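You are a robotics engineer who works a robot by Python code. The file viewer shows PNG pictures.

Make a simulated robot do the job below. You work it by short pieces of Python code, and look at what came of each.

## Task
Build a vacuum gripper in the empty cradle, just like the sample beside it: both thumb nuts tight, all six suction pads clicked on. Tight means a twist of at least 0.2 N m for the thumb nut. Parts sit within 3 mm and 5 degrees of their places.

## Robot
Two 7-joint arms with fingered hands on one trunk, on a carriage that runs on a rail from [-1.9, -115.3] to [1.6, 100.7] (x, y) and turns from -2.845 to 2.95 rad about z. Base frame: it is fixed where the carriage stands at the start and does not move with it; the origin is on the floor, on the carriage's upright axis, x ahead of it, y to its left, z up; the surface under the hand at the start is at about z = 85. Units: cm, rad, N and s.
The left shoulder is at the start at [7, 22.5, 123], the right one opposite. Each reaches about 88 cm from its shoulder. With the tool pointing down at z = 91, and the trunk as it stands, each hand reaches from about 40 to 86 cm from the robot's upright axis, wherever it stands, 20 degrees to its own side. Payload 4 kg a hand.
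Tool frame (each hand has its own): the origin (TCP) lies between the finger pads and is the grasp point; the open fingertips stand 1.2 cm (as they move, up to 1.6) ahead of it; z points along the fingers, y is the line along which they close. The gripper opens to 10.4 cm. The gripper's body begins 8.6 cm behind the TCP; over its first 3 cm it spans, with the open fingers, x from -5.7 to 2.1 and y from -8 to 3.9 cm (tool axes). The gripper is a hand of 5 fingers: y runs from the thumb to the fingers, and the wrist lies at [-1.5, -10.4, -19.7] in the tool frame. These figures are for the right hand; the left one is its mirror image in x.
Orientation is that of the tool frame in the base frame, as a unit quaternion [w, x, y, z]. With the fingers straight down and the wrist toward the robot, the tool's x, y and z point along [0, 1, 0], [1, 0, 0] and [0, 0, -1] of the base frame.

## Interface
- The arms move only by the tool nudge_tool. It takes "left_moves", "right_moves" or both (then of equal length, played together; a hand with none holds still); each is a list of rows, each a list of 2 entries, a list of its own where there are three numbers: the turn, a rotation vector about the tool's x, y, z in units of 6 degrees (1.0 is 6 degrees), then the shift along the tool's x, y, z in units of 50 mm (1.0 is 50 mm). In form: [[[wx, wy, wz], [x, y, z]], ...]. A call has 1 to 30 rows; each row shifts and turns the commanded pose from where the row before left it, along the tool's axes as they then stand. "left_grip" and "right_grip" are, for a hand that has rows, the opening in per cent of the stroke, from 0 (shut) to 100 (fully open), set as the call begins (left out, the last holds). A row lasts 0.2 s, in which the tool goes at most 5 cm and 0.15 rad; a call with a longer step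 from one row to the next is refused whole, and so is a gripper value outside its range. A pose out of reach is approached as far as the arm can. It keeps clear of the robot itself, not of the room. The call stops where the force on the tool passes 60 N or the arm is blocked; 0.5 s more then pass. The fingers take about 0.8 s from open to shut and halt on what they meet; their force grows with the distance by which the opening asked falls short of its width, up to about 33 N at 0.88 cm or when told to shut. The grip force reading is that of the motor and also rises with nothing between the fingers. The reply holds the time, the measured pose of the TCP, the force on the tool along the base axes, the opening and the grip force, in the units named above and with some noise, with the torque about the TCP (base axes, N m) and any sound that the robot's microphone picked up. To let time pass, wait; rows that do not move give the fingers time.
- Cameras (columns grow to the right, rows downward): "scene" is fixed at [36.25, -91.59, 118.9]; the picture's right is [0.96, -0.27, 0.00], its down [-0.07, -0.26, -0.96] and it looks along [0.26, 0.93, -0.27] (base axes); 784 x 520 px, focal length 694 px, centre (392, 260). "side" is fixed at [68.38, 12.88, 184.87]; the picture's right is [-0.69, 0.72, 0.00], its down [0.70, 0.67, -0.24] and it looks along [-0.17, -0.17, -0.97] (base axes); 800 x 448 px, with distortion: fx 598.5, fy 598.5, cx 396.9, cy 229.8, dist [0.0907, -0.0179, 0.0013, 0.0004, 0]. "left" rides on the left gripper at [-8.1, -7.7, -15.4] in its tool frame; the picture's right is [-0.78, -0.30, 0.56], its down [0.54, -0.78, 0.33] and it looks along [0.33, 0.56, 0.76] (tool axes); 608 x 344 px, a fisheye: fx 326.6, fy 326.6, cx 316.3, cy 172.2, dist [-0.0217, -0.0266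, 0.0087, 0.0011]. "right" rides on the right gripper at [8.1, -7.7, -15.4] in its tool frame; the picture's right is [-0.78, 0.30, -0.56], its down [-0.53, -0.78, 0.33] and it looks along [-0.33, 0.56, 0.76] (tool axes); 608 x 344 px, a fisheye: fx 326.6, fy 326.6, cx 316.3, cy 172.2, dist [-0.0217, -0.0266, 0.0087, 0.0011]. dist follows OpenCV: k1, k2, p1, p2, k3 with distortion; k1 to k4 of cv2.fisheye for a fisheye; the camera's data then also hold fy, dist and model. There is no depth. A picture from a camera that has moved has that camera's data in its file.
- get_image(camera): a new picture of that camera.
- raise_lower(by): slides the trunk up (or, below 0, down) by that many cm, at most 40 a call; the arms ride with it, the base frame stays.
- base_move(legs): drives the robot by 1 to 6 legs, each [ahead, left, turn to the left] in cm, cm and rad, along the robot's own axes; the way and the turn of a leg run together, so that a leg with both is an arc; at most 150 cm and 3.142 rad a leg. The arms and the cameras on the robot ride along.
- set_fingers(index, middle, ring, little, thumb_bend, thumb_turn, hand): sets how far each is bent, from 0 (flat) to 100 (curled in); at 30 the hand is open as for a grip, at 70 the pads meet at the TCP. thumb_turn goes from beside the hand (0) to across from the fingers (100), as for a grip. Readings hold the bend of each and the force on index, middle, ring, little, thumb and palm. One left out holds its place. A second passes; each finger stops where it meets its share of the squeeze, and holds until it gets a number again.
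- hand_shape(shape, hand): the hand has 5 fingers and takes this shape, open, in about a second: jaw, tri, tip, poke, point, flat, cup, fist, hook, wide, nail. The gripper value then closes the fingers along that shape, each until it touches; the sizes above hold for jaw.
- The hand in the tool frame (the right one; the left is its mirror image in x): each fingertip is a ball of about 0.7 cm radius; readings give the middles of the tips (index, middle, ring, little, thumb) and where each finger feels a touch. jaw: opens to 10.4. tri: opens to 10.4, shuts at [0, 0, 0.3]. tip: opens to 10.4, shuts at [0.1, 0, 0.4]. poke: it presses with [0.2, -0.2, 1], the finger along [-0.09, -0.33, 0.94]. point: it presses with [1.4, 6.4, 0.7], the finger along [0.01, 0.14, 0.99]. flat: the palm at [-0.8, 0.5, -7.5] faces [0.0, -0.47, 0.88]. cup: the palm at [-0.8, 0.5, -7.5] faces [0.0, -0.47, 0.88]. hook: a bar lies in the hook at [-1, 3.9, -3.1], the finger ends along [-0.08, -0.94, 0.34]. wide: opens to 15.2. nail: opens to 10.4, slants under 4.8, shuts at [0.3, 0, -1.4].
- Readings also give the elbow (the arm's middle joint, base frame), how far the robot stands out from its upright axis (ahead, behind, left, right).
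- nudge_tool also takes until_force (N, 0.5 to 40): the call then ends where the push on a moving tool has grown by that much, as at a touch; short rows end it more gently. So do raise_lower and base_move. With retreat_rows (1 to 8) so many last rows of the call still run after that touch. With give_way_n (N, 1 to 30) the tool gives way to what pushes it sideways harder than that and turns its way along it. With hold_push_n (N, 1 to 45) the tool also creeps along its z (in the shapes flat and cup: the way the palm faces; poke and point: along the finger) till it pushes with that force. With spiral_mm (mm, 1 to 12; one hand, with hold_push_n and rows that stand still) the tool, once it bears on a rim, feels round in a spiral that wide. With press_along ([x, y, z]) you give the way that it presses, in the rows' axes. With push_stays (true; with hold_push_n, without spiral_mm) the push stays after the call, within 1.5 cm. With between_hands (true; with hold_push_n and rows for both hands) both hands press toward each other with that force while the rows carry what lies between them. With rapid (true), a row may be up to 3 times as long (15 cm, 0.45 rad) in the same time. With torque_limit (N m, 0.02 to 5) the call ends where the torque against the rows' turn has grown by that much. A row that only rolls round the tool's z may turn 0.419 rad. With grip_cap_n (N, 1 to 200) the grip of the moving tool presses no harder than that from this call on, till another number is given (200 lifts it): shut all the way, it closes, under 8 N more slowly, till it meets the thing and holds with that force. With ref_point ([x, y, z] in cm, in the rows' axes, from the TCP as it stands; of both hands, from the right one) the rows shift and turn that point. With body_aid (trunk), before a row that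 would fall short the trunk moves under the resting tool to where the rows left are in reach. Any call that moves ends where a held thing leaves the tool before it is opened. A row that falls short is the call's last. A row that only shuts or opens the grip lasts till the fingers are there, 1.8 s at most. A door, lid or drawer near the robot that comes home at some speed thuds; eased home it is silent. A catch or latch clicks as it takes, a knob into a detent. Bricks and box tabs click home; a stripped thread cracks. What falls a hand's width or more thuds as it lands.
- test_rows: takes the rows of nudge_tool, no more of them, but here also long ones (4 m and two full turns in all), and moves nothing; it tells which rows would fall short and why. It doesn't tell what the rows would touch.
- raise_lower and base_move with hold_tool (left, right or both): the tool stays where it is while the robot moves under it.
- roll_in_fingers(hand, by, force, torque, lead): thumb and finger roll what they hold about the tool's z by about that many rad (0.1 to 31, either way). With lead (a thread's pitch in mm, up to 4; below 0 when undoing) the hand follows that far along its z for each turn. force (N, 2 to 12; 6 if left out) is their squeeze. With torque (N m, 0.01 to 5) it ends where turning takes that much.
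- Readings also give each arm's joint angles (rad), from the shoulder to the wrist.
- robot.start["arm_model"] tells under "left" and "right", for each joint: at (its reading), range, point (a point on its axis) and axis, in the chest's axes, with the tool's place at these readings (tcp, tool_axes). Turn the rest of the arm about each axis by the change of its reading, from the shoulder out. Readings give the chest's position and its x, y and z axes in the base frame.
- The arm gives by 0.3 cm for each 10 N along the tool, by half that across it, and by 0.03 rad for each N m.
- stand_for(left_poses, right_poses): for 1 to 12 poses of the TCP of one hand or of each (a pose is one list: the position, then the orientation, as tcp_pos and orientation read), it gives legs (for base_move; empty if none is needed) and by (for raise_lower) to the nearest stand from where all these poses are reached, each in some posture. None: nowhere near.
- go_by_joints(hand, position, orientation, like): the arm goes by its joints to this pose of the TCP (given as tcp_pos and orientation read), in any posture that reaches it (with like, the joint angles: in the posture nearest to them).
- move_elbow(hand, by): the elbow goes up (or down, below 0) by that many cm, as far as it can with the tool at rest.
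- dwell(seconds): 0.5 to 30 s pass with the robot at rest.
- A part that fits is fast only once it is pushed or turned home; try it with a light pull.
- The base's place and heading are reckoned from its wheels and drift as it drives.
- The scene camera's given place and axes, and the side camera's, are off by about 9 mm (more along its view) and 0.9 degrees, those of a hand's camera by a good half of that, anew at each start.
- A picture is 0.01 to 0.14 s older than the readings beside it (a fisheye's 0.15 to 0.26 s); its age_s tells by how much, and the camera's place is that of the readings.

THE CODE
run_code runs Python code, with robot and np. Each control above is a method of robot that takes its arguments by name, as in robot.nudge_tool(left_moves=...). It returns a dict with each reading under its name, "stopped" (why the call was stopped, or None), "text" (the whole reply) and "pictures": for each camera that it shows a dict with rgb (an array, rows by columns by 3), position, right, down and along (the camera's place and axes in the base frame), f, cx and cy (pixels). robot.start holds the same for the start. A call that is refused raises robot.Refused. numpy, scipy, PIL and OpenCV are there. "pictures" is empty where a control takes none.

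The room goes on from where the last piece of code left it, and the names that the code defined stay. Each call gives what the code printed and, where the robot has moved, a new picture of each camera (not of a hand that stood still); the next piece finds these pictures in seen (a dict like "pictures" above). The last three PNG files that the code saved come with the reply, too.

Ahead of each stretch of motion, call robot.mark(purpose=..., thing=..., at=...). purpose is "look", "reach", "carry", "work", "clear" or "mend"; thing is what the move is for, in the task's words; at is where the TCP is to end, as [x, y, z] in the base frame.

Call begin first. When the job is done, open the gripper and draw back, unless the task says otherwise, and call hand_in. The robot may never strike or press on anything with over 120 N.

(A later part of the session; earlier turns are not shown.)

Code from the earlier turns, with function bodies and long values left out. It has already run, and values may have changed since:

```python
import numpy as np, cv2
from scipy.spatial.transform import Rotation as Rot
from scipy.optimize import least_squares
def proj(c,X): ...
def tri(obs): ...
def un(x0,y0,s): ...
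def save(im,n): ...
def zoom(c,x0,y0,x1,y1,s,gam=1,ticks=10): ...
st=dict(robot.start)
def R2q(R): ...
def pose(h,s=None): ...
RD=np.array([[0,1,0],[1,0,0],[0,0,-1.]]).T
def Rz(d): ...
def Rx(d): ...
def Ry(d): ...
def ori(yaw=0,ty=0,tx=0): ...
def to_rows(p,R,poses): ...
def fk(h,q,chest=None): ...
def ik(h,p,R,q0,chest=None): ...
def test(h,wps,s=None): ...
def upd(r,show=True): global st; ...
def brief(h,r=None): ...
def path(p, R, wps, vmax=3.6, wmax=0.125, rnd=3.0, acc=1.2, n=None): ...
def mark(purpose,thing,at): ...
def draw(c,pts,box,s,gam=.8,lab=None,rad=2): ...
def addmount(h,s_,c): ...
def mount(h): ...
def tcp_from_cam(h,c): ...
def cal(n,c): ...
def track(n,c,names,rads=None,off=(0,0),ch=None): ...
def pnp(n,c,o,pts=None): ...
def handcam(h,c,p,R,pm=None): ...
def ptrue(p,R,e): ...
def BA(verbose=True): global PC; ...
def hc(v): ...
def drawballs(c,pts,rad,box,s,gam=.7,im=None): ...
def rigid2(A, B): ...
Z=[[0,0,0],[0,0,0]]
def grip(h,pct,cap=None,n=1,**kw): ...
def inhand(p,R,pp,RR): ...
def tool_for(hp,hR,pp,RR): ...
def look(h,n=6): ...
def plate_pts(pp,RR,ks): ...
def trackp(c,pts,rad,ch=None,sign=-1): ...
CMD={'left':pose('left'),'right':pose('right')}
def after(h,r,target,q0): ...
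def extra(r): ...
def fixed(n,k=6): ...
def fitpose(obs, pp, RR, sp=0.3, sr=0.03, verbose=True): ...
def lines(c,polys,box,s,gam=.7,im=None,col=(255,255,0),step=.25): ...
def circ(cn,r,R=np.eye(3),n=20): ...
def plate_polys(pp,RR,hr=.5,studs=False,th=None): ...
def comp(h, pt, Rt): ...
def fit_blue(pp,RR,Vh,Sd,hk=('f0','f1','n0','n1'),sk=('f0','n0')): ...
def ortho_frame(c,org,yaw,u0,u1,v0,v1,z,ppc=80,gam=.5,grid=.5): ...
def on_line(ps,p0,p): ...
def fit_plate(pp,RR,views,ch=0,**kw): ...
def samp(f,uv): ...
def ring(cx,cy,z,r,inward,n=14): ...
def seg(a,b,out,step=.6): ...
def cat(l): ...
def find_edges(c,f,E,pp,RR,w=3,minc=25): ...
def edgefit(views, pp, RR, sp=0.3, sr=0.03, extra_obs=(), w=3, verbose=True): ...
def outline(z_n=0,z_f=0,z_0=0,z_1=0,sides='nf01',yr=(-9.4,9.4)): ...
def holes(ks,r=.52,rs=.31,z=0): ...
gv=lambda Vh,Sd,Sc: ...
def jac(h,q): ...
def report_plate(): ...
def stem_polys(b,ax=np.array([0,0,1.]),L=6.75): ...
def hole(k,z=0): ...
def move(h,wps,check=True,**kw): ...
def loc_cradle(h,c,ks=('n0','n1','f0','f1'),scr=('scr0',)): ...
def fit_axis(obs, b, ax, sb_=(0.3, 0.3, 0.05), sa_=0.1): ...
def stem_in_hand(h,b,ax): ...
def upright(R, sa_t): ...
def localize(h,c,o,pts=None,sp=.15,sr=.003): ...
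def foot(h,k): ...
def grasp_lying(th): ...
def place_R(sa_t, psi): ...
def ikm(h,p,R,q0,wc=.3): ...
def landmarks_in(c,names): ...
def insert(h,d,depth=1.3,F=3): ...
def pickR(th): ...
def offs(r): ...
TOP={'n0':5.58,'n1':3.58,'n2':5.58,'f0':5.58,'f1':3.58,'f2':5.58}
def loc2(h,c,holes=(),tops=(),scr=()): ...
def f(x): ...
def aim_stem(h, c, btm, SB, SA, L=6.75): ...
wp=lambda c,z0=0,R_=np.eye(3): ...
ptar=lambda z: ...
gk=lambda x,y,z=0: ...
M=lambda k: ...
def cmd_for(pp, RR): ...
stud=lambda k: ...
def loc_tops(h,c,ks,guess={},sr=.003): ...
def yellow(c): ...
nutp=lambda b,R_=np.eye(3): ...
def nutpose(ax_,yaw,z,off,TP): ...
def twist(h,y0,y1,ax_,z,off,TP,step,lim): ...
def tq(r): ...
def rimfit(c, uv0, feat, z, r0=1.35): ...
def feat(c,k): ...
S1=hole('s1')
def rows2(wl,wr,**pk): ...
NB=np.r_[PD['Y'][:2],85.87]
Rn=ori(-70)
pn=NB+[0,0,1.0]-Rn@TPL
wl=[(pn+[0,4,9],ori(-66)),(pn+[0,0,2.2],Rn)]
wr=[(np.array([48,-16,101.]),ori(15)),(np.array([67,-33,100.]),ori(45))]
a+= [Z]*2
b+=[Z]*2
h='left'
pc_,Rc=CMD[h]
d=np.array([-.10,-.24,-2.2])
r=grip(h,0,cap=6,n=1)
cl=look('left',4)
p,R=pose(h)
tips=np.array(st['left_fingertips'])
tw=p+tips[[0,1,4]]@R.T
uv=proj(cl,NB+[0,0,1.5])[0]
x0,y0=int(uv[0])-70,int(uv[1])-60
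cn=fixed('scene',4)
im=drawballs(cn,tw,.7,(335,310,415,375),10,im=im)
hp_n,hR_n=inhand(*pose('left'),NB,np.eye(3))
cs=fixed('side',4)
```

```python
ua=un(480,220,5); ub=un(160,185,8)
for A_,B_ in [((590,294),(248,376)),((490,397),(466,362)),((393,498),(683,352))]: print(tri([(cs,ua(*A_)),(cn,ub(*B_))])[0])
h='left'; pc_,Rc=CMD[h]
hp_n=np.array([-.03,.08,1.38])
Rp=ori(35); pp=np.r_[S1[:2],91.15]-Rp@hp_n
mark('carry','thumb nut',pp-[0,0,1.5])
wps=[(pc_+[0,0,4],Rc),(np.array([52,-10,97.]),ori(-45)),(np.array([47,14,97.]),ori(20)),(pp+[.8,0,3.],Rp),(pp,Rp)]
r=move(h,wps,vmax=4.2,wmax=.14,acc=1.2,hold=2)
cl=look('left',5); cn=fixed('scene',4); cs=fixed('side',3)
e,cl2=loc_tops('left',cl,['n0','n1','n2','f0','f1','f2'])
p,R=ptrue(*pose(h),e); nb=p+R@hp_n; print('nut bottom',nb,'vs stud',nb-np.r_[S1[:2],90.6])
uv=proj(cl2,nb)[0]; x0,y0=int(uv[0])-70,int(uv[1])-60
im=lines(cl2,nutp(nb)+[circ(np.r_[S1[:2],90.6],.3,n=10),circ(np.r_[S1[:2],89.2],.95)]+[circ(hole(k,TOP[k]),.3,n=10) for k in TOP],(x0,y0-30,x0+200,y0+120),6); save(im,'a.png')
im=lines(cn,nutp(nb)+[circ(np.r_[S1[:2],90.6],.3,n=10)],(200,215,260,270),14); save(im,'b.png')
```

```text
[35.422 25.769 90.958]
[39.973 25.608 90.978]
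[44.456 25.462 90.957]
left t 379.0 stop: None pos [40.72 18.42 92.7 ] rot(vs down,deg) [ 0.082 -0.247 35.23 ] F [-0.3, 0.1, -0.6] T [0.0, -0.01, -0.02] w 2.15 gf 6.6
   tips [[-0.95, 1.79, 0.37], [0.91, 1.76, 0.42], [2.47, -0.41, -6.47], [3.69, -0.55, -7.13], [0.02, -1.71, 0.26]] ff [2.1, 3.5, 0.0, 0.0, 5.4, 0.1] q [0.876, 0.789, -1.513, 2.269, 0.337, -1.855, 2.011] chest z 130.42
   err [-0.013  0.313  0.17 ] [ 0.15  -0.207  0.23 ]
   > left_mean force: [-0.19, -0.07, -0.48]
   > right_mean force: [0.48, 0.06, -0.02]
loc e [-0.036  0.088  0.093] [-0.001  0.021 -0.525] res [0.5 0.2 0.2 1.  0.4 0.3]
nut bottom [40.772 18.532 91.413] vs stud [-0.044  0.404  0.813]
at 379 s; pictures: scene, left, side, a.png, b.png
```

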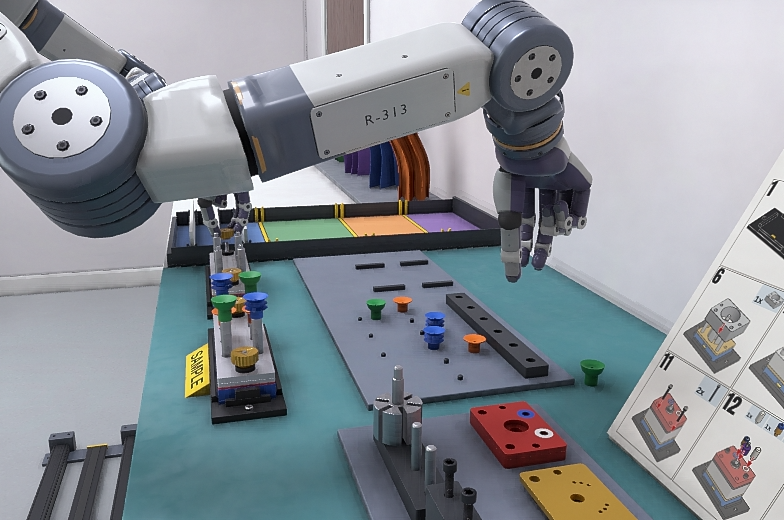

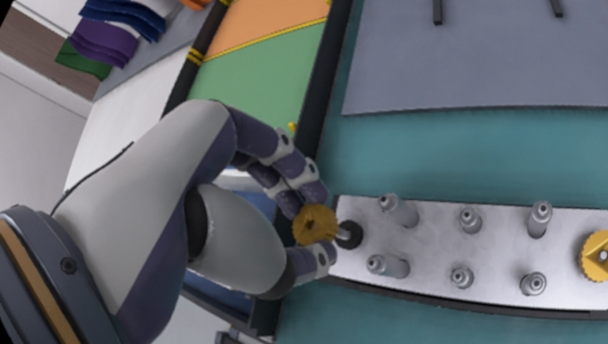

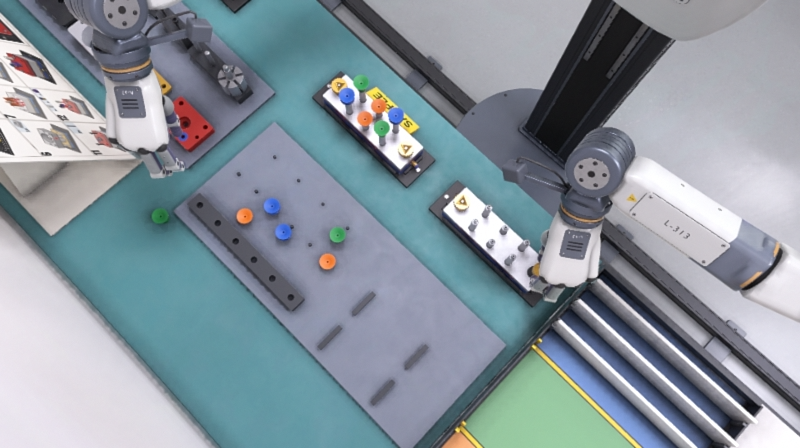

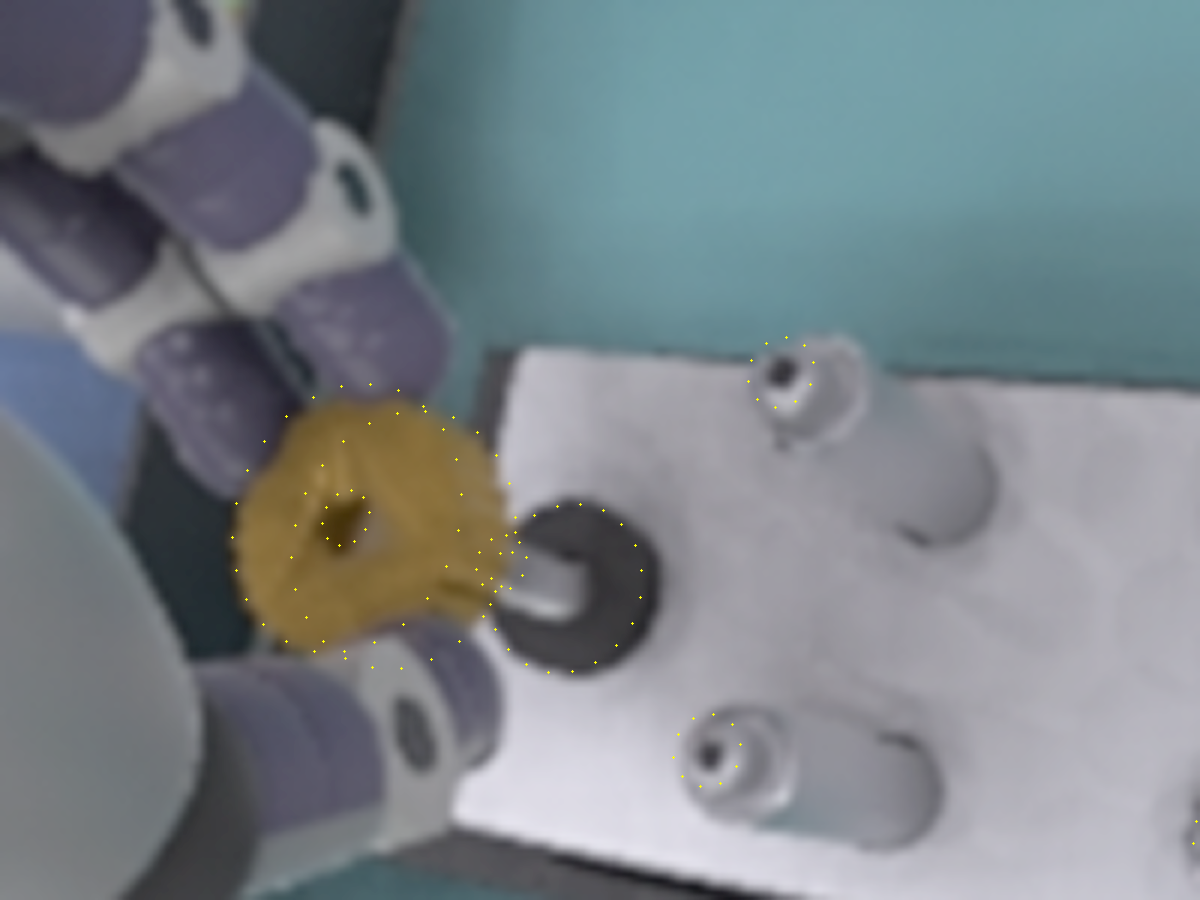

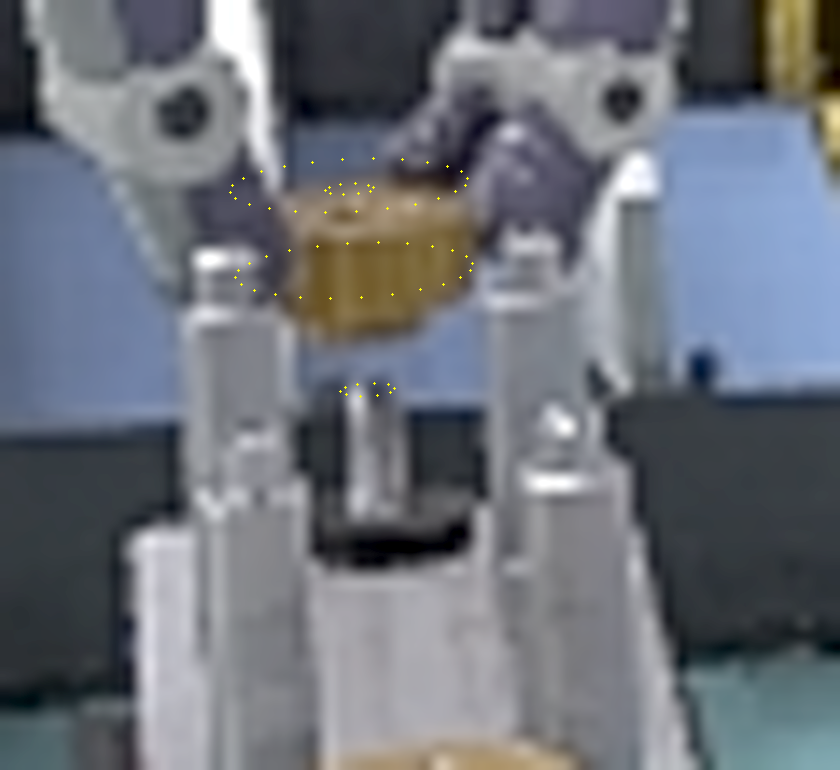

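```python
cl=look('left',10); cn=fixed('scene',14)
e,cl2=loc_tops('left',cl,['n0','n1','n2','f0','f1','f2'])
p,R=ptrue(*pose(h),e); tips=np.array(st['left_fingertips']); tw=p+tips[[0,1,4]]@R.T
save(zoom(cl2,280,190,370,260,12,.7),'a.png')
save(zoom(cn,208,218,248,258,22,.7),'b.png')
im=drawballs(cn,tw,.7,(208,218,248,258),22); im=lines(cn,[circ(hole(k,TOP[k]),.3,n=10) for k in TOP]+stud('s1'),(208,218,248,258),22,im=im); save(im,'c.png')
```

```text
loc e [-0.035  0.088  0.092] [-0.001  0.021 -0.528] res [0.5 0.2 0.2 1.  0.4 0.3]
at 379 s; pictures: a.png, b.png, c.png
```

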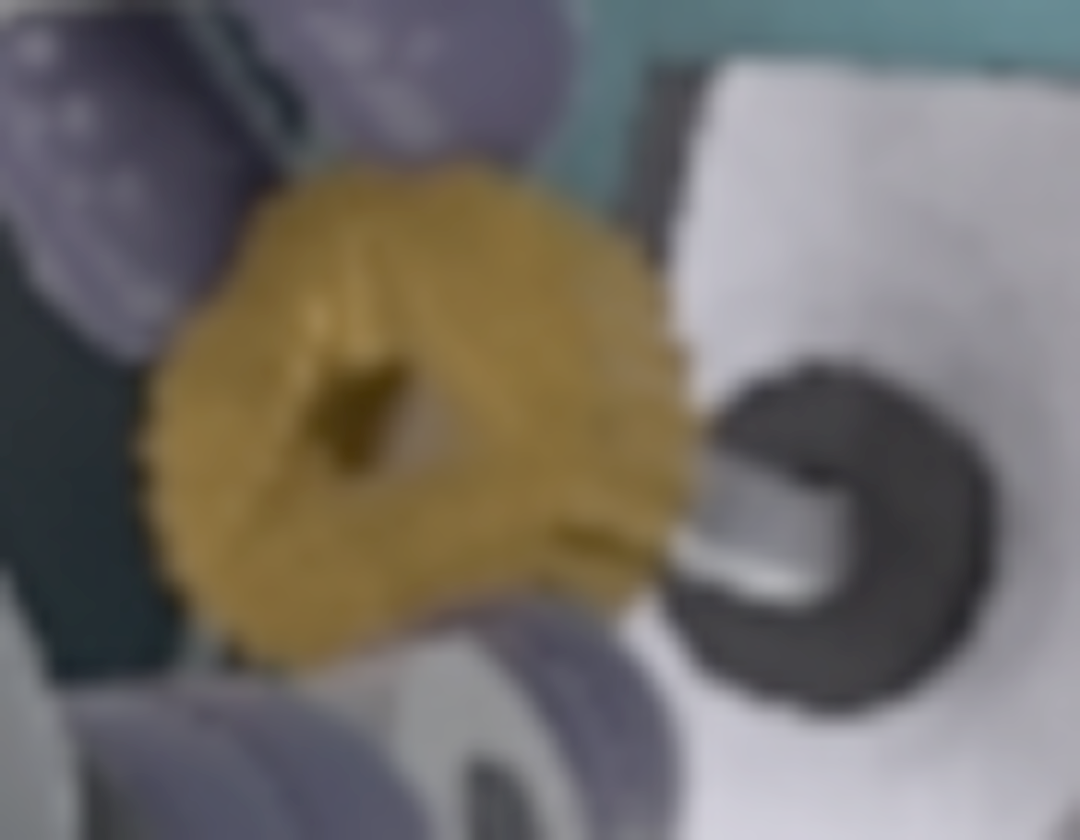

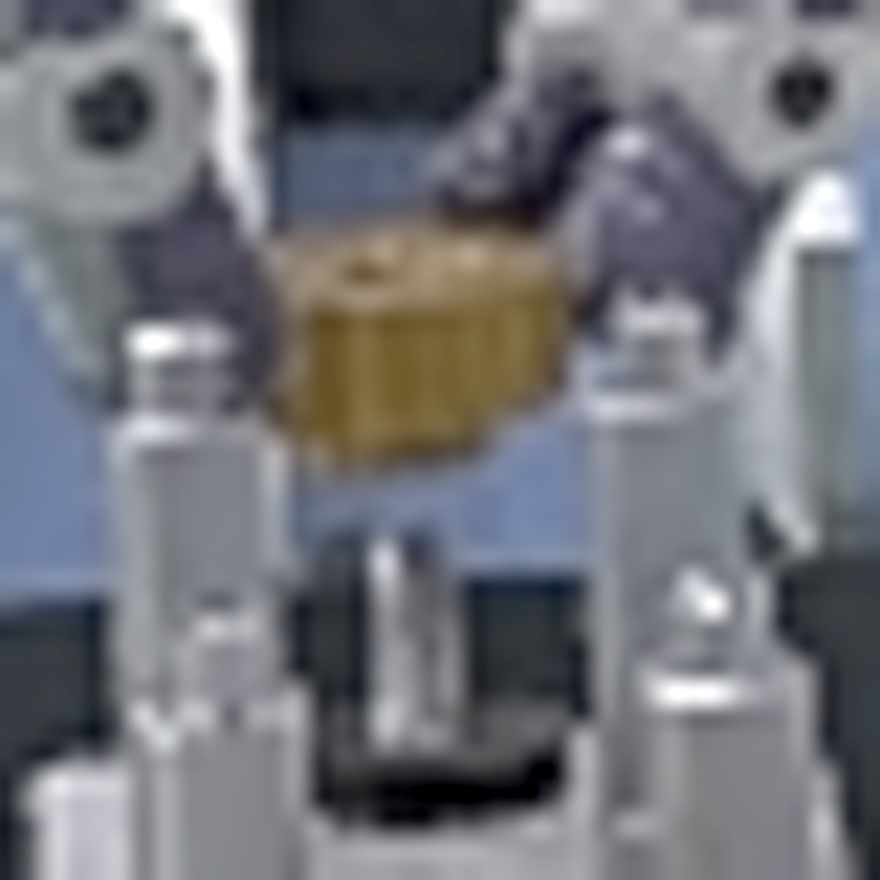

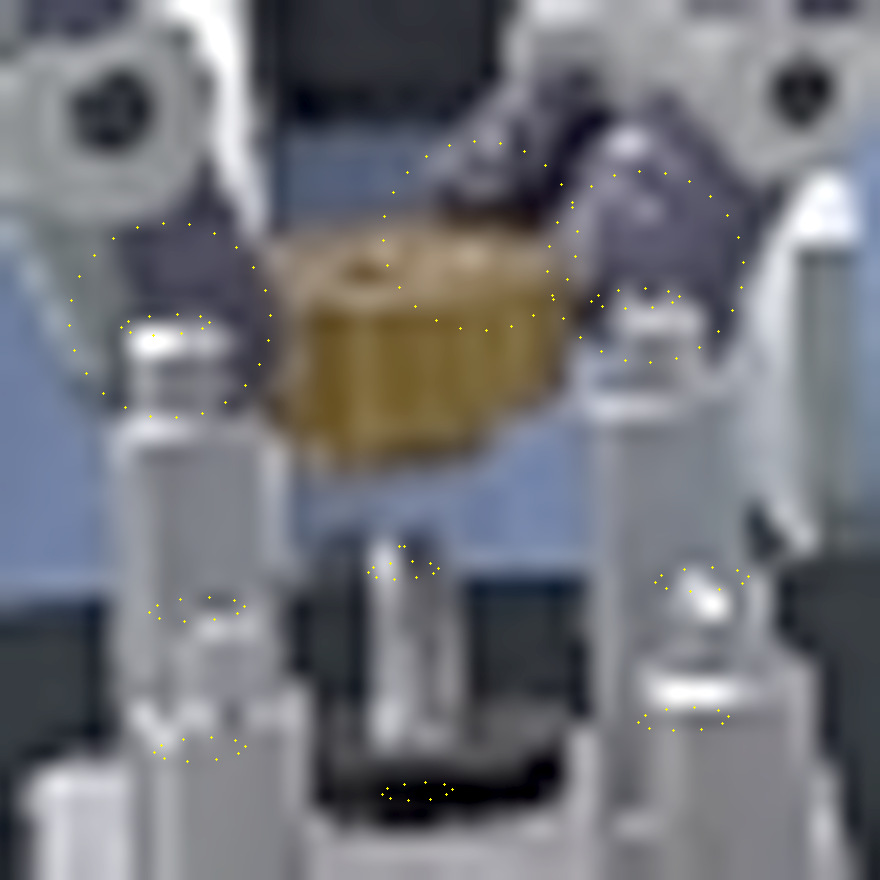

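```python
from scipy.spatial import ConvexHull
def bpts(c,f,cen,angs,r0,r1):
    out=[]; f=cv2.GaussianBlur(f.astype(np.float32),(0,0),.4)
    for a in np.radians(angs):
        rs=np.linspace(r0,r1,120); uv=(np.array(cen)+np.outer(rs,[np.cos(a),np.sin(a)])).astype(np.float32)
        v=cv2.remap(f,uv[:,0][None],uv[:,1][None],cv2.INTER_CUBIC)[0]; g=-(v[6:]-v[:-6]); i=g.argmax()
        w=np.clip(g-.6*g[i],0,None)*(np.abs(np.arange(len(g))-i)<15); out.append((uv[3:-3]*w[:,None]).sum(0)/w.sum())
    return np.array(out)
def sdist(c,P_,pts):
    hl=ConvexHull(proj(c,P_)); return (pts@hl.equations[:,:2].T+hl.equations[:,2]).max(1)
def cyl(r,z0,z1): return np.r_[circ([0,0,z0],r,n=48),circ([0,0,z1],r,n=48)]
def padfeat(c,k):
    im=c['rgb'].astype(np.float32); R_,G_,B_=im[...,0],im[...,1],im[...,2]
    return {'G':G_-B_+ (G_-R_)*.3,'B':B_-R_,'O':R_-B_,'Y':(R_+G_)/2-B_}[k]
ua=un(280,190,12); ub=un(208,218,22)
bl=bpts(cl2,padfeat(cl2,'Y'),ua(420,420),np.r_[np.arange(118,188,5),np.arange(-62,42,5)],14,32)
bs=bpts(cn,padfeat(cn,'Y'),ub(385,335),np.r_[np.arange(20,125,8),np.arange(235,290,10)],3,11)
off_s=ub(415,548)-proj(cn,np.r_[S1[:2],90.6])[0]; print('scene offset at stud top',off_s); off_s=np.array([.45,0.])
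parts=[cyl(1.33,.5,1.5),cyl(.8,0,.5)]
def fn(x):
    R_=Rot.from_rotvec([x[3],x[4],0]).as_matrix(); b=x[:3]
    r1=np.min([sdist(cl2,b+P_@R_.T,bl) for P_ in parts],0); r2=np.min([sdist(cn,b+P_@R_.T,bs-off_s) for P_ in parts],0)
    r3=proj(cl2,b+R_@[0,0,1.38])[0]-ua(368,415); r4=proj(cn,b+R_@[0,0,1.45])[0]-(ub(368,270)-off_s)
    return np.r_[(r1-x[5])/.4,(r2-x[6])/.4,r3/.7,r4/.3,x[3:5]/.1,x[5:7]/.3]
s=least_squares(fn,np.r_[nb,0,0,0,0],loss='soft_l1'); x=s.x; sd=np.sqrt(np.diag(np.linalg.inv(s.jac.T@s.jac)))
print(x[:3],np.degrees(x[3:5]),x[5:],'sd',sd[:3],np.degrees(sd[3:5])); print(np.round(s.fun,1))
Rn_=Rot.from_rotvec([x[3],x[4],0]).as_matrix(); print('vs stud',x[:3]-np.r_[S1[:2],90.6],'in hand',inhand(p,R,x[:3],Rn_)[0])
im=lines(cl2,nutp(x[:3],Rn_)+stud('s1')+[circ(hole('s1',1.48),.25,n=10)],(280,190,370,260),12)
for q in bl: cv2.circle(im,tuple(int(v) for v in (q-[280,190]+.5)*12),2,(255,0,0),-1)
save(im,'a.png')
im=lines(cn,nutp(x[:3],Rn_)+[circ(x[:3],.8,Rn_)],(208,218,248,258),22)
for q in bs: cv2.circle(im,tuple(int(v) for v in (q-[208,218]+.5)*22),2,(255,0,0),-1)
save(im,'b.png')
```

```text
scene offset at stud top [0.618 0.089]
[40.772 18.694 91.159] [-1.087 -1.009] [-0.242 -0.461] sd [0.031 0.042 0.024] [1.602 1.553]
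[-0.3 -0.4 -0.3 -0.4  0.1  0.2  0.5  0.3  0.1  0.  -0.7  0.  -0.1 -0.2  0.5  0.5 -0.1 -0.8 -0.2  0.5  0.3  0.6 -1.2 -1.5 -0.9 -1.2  0.1  0.5  0.2  0.6  0.6
  0.1  0.   0.4 -0.1  0.4  1.2  1.7 -0.4 -0.5 -0.8 -1.  -0.1 -0.1 -0.1 -0.  -0.   0.2 -1.  -0.1 -0.2  0.   0.1  0.1 -0.1  0.5 -0.   1.8 -1.6 -0.2 -0.2 -0.8
 -1.5]
vs stud [-0.043  0.565  0.559] in hand [0.103 0.171 1.634]
at 379 s; pictures: a.png, b.png
```

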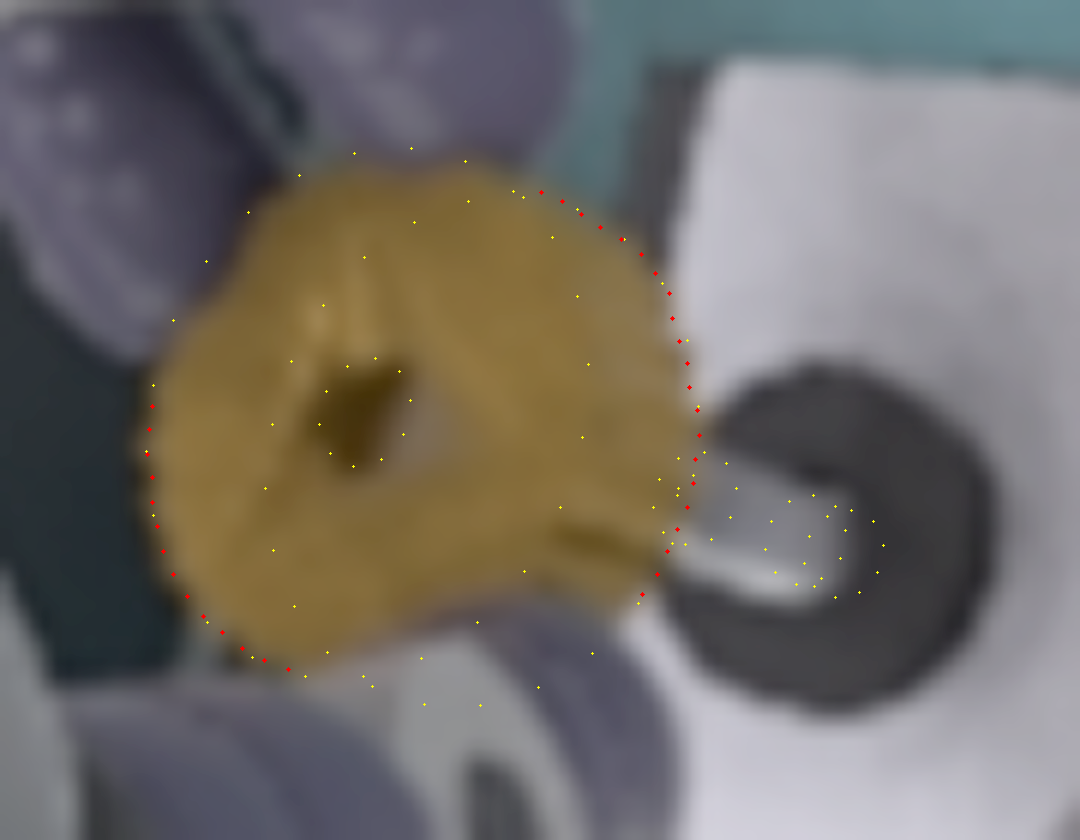

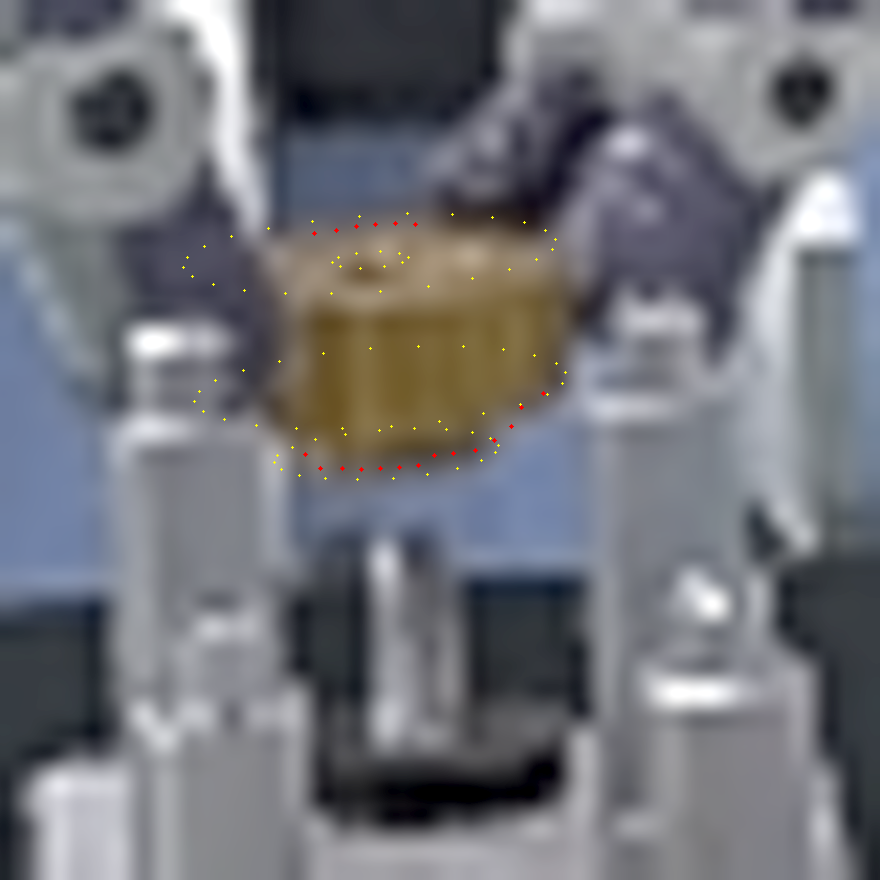

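```python
h='left'; pc_,Rc=CMD[h]; z0=pose(h)[0][2]
a=pc_+[.03,-.555,-.25]
r=move(h,[(a,Rc),(a-[0,0,1.75],Rc)],vmax=.3,acc=.15,rnd=.1,until_force=2.5,hold=1)
print('went down',z0-pose(h)[0][2],pc_[2]-CMD[h][0][2],st.get('left_touch'))
cl=look('left',6); cn=fixed('scene',8)
e,cl2=loc_tops('left',cl,['n0','n1','n2','f0','f1','f2'])
nb=np.r_[S1[:2],89.57]
save(lines(cl2,nutp(nb),(280,190,370,260),12),'a.png'); save(lines(cn,nutp(nb),(208,223,248,263),22),'b.png')
```

```text
left t 381.6 stop: stopped in row 10 (left hand): the force on the tool changed by as much as was asked; the commanded pose now lies on the row's line, as far along as the tool got pos [40.67 17.79 91.05] rot(vs down,deg) [ 0.    -0.329 35.128] F [0.1, 0.6, 0.2] T [0.02, 0.01, -0.01] w 2.17 gf 5.9
   tips [[-0.91, 1.69, 0.28], [0.91, 1.76, 0.42], [2.47, -0.41, -6.47], [3.69, -0.55, -7.13], [0.02, -1.71, 0.26]] ff [2.4, 4.1, 0.0, 0.0, 5.3, 0.0] q [0.848, 0.764, -1.525, 2.229, 0.304, -1.834, 2.016] chest z 130.42
   err [-0.093  0.238  0.52 ] [ 0.097 -0.309  0.128]
   > stopped in row 10 (left hand): the force on the tool changed by as much as was asked; the commanded pose now lies on the row's line, as far along as the tool got
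went down 1.6500000000000057 1.4799999999989808 [[-0.61, 1.3, 0.33], [0.65, 1.23, 0.27], None, None, [0.0, -1.21, 0.31]]
loc e [0.129 0.169 0.014] [-0.002  0.    -0.008] res [0.8 0.3 0.  1.  0.4 0.2]
at 382 s; pictures: scene, left, side, a.png, b.png
```

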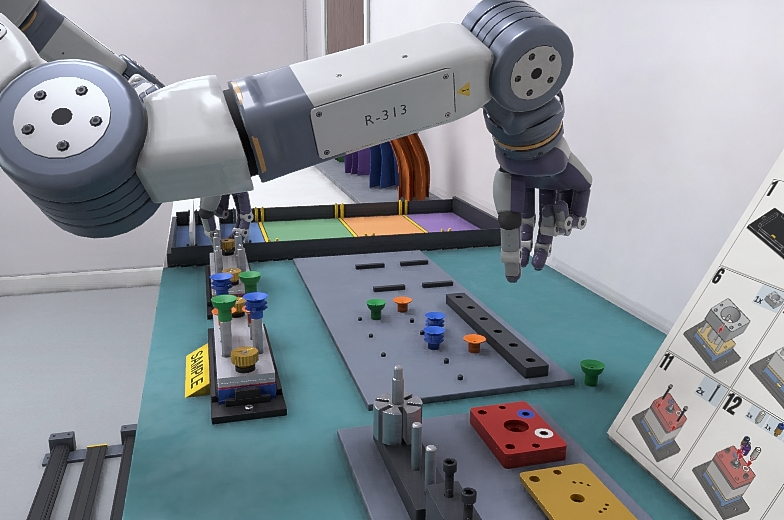

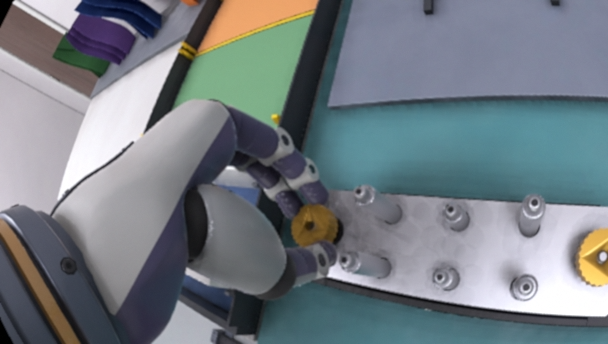

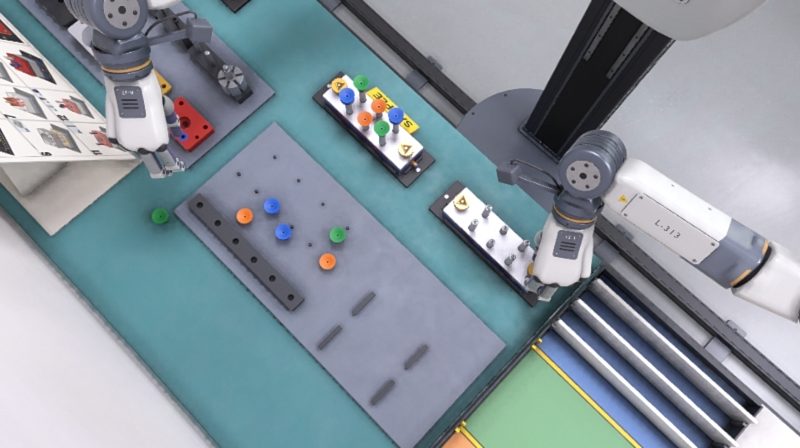

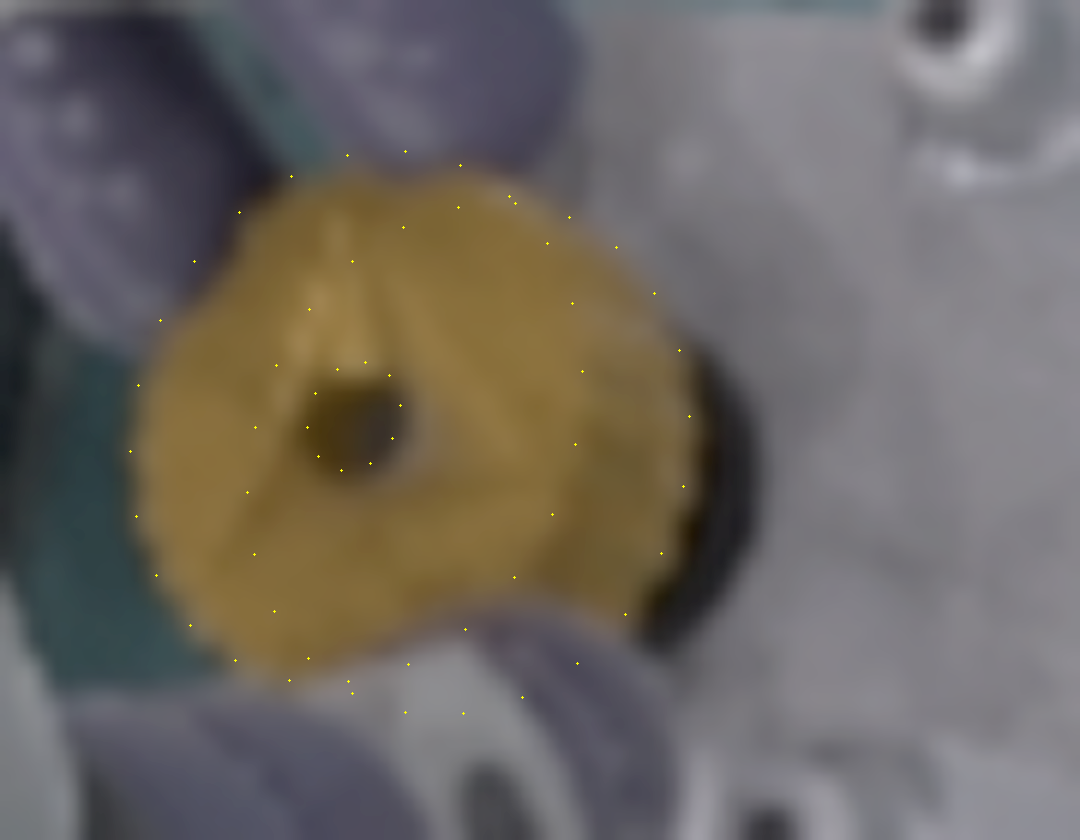

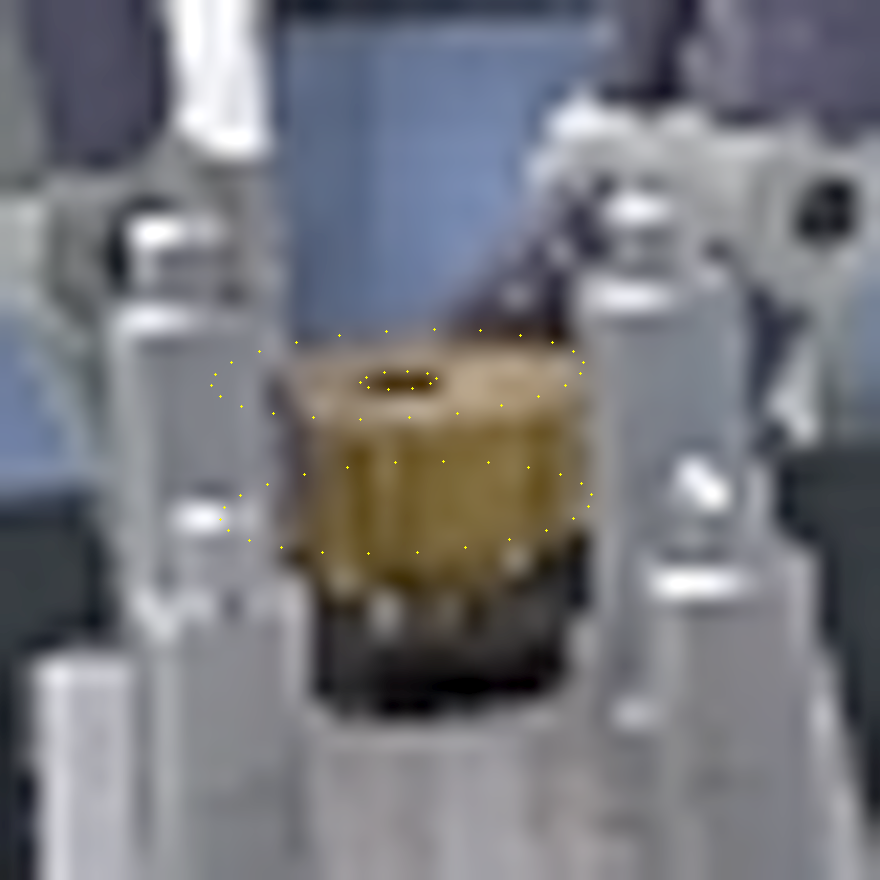

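```python
h='left'
mark('work','thumb nut',np.r_[S1[:2],90.5])
def yawof(R): return np.degrees(Rot.from_matrix(R@RD.T).as_rotvec()[2])
def nutang(c,z):
    # angle of the triangular recess on the nut's top, modulo 120 degrees
    g=c['rgb'].astype(np.float32).mean(2); an=np.radians(np.arange(0,360,4)); rs=np.linspace(-1.5,1.5,121); X,Y=np.meshgrid(rs,rs)
    uv=proj(c,np.c_[S1[0]+Y.ravel()*-1,S1[1]-X.ravel(),np.full(X.size,z)]).astype(np.float32)
    return cv2.remap(c['rgb'],uv[:,0].reshape(121,121),uv[:,1].reshape(121,121),cv2.INTER_CUBIC)
tops=[nutang(cl2,91.03)]
TP=np.array([.06,.14,.36]); pc_,Rc=CMD[h]; AX=pc_+Rc@TP
ps=[]
for t in (np.cumsum([.5,1,1,1,1,1,1,1,.5])/8):
    R_=ori(35-60*t); ps.append((AX-R_@TP-[0,0,.08*t],R_))
r=upd(robot.nudge_tool(left_moves=to_rows(pc_,Rc,ps),torque_limit=.1)); CMD[h]=pose(h) if r['stopped'] else ps[-1]; brief(h); extra(r)
cl=look('left',4); e,cl2=loc_tops('left',cl,['n1','n2','f1','f2']); tops.append(nutang(cl2,91.03))
save(cv2.resize(np.hstack(tops),None,fx=4,fy=4,interpolation=cv2.INTER_CUBIC),'a.png')
print(ptrue(*pose(h),e)[0]-np.r_[S1[:2],0],CMD[h][0]-AX)
```

```text
left t 383.9 stop: None pos [40.73 17.93 91.04] rot(vs down,deg) [  0.     -0.163 -25.066] F [0.7, 4.8, 0.8] T [-0.02, -0.01, 0.01] w 1.96 gf 6.0
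   tips [[-0.81, 1.64, 0.44], [0.88, 1.68, 0.4], [2.47, -0.41, -6.47], [3.73, -0.61, -6.95], [-0.08, -1.81, 0.24]] ff [1.5, 4.3, 0.0, 0.1, 5.8, 0.1] q [1.035, 1.105, -1.726, 2.262, 0.34, -0.895, 1.143] chest z 130.57
loc e [-0.03   0.055  0.011] [-0.031 -0.    -0.048] res [0.1 0.1 0.2 0.2]
[-0.116 -0.143 91.051] [-0.152  0.005  0.28 ]
at 384 s; pictures: scene, left, side, a.png
```

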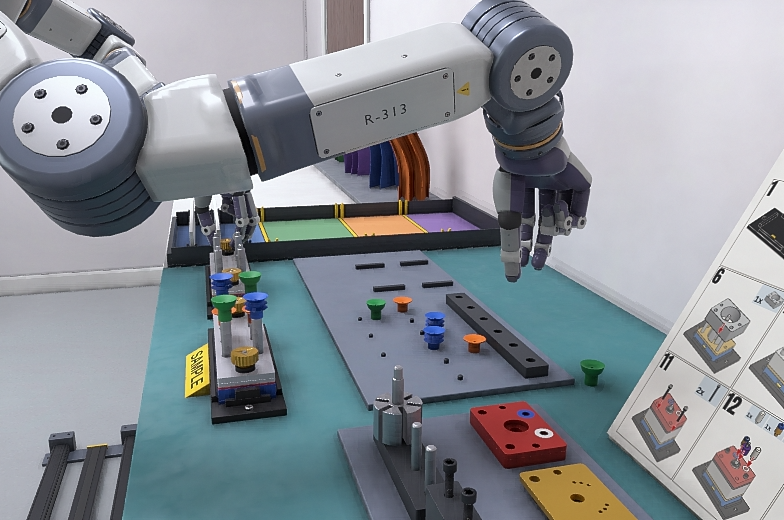

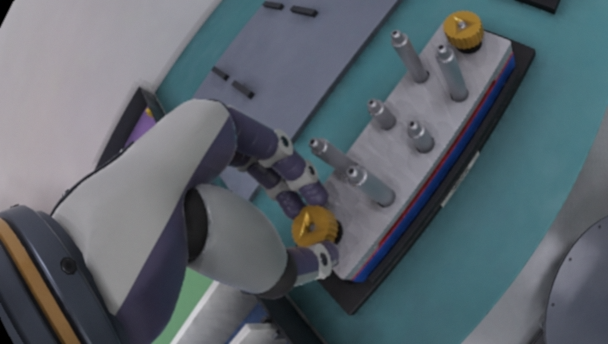

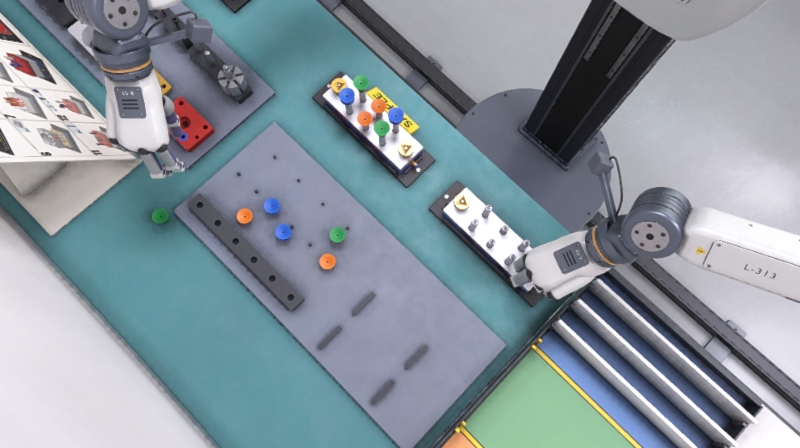

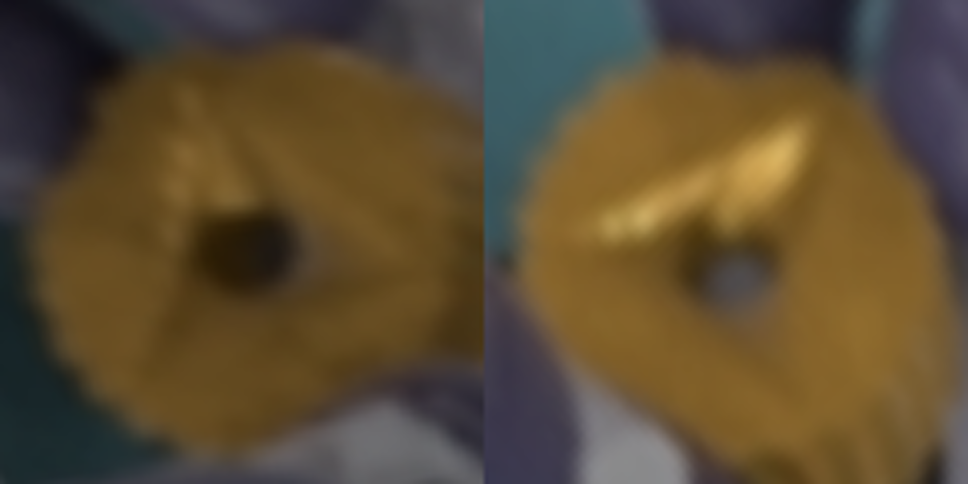

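```python
h='left'
EASE=np.array([.11,.24,.3,.24,.11])
def rollrows(deg,ez=EASE): return [[[0,0,float(deg*f/6)],[0,0,0]] for f in ez]   # + is clockwise seen from above
def short(r,tag): 
    p,R=pose(h); print(tag,r['time_s'],p,round(yawof(R),1),'F',r[h+'_wrist_force'],'Tz',r[h+'_ft_torque'][2],'w',r[h+'_width'],'ff',[r[h+'_finger forces'][i] for i in(0,1,4)],r['stopped'] or '',r.get('heard') or '')
def back(shift,y1=45,op=30):
    p,R=CMD[h]; p2=p+shift; y0=yawof(R)
    rows=[Z]+to_rows(p,R,[(p2,R)])+rollrows(y0-y1)
    r=upd(robot.nudge_tool(**{h+'_moves':rows,h+'_grip':float(op)})); CMD[h]=pose(h) if r['stopped'] else (p2,Rz(y1-y0)@R); short(r,'back'); return r
def fwd(y1=-25,cap=8,lim=.09):
    p,R=CMD[h]; y0=yawof(R)
    r=upd(robot.nudge_tool(**{h+'_moves':[Z]*2+rollrows(y0-y1),h+'_grip':0.},grip_cap_n=cap,torque_limit=lim)); CMD[h]=pose(h) if r['stopped'] else (p,Rz(y1-y0)@R); short(r,'turn'); return r
def snap(z=91.0,ks=('n1','n2','f1','f2')):
    cl=look('left',2); e,cl2=loc_tops('left',cl,list(ks)); tops.append(nutang(cl2,z)); print('    true rel',ptrue(*pose(h),e)[0]-np.r_[S1[:2],0]); return cl2
tops=tops[-1:]
tgt=np.r_[AX[:2]+[-.08,.12],CMD[h][0][2]-.2]
r=back(tgt-CMD[h][0]); snap()
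if not r['stopped']: r=fwd(); snap()
if not r['stopped']: r=back(np.array([0,0,-.02])); snap()
if not r['stopped']: r=fwd(); snap()
save(cv2.resize(np.hstack(tops),None,fx=2.5,fy=2.5,interpolation=cv2.INTER_CUBIC),'a.png')
```

```text
back 387.5 [40.71 17.93 90.67] 45.0 F [-0.1, 0.0, -0.3] Tz -0.02 w 2.86 ff [0.1, 0.0, 0.0]  
loc e [0.005 0.164 0.152] [-0.067 -0.005 -0.05 ] res [0.8 7.1 0.4 0.6]
    true rel [-0.1   -0.034 90.822]
turn 389.6 [40.71 17.98 90.64] -24.8 F [-1.5, 2.3, 0.3] Tz 0.05 w 1.78 ff [3.3, 4.4, 9.0]  
loc e [0.072 0.134 0.119] [-0.001  0.047 -0.002] res [0.2 0.3 0.1 0.3]
    true rel [-0.033 -0.015 90.759]
back 392.2 [40.76 17.91 90.67] 45.3 F [0.0, -0.1, 0.0] Tz 0.0 w 3.18 ff [0.1, 0.1, 0.0]  
loc e [-0.03   0.13   0.152] [-0.001 -0.038  0.011] res [1.3 7.4 0.1 0.6]
    true rel [-0.085 -0.088 90.822]
turn 394.6 [40.7  17.91 90.64] -24.9 F [-0.2, 0.2, 0.2] Tz 0.04 w 1.87 ff [3.7, 4.4, 7.5]  
loc e [0.115 0.133 0.083] [-0.057 -0.037  1.899] res [0.1 0.2 0.4 0.4]
    true rel [-0.001 -0.086 90.723]
at 395 s; pictures: scene, left, side, a.png
```

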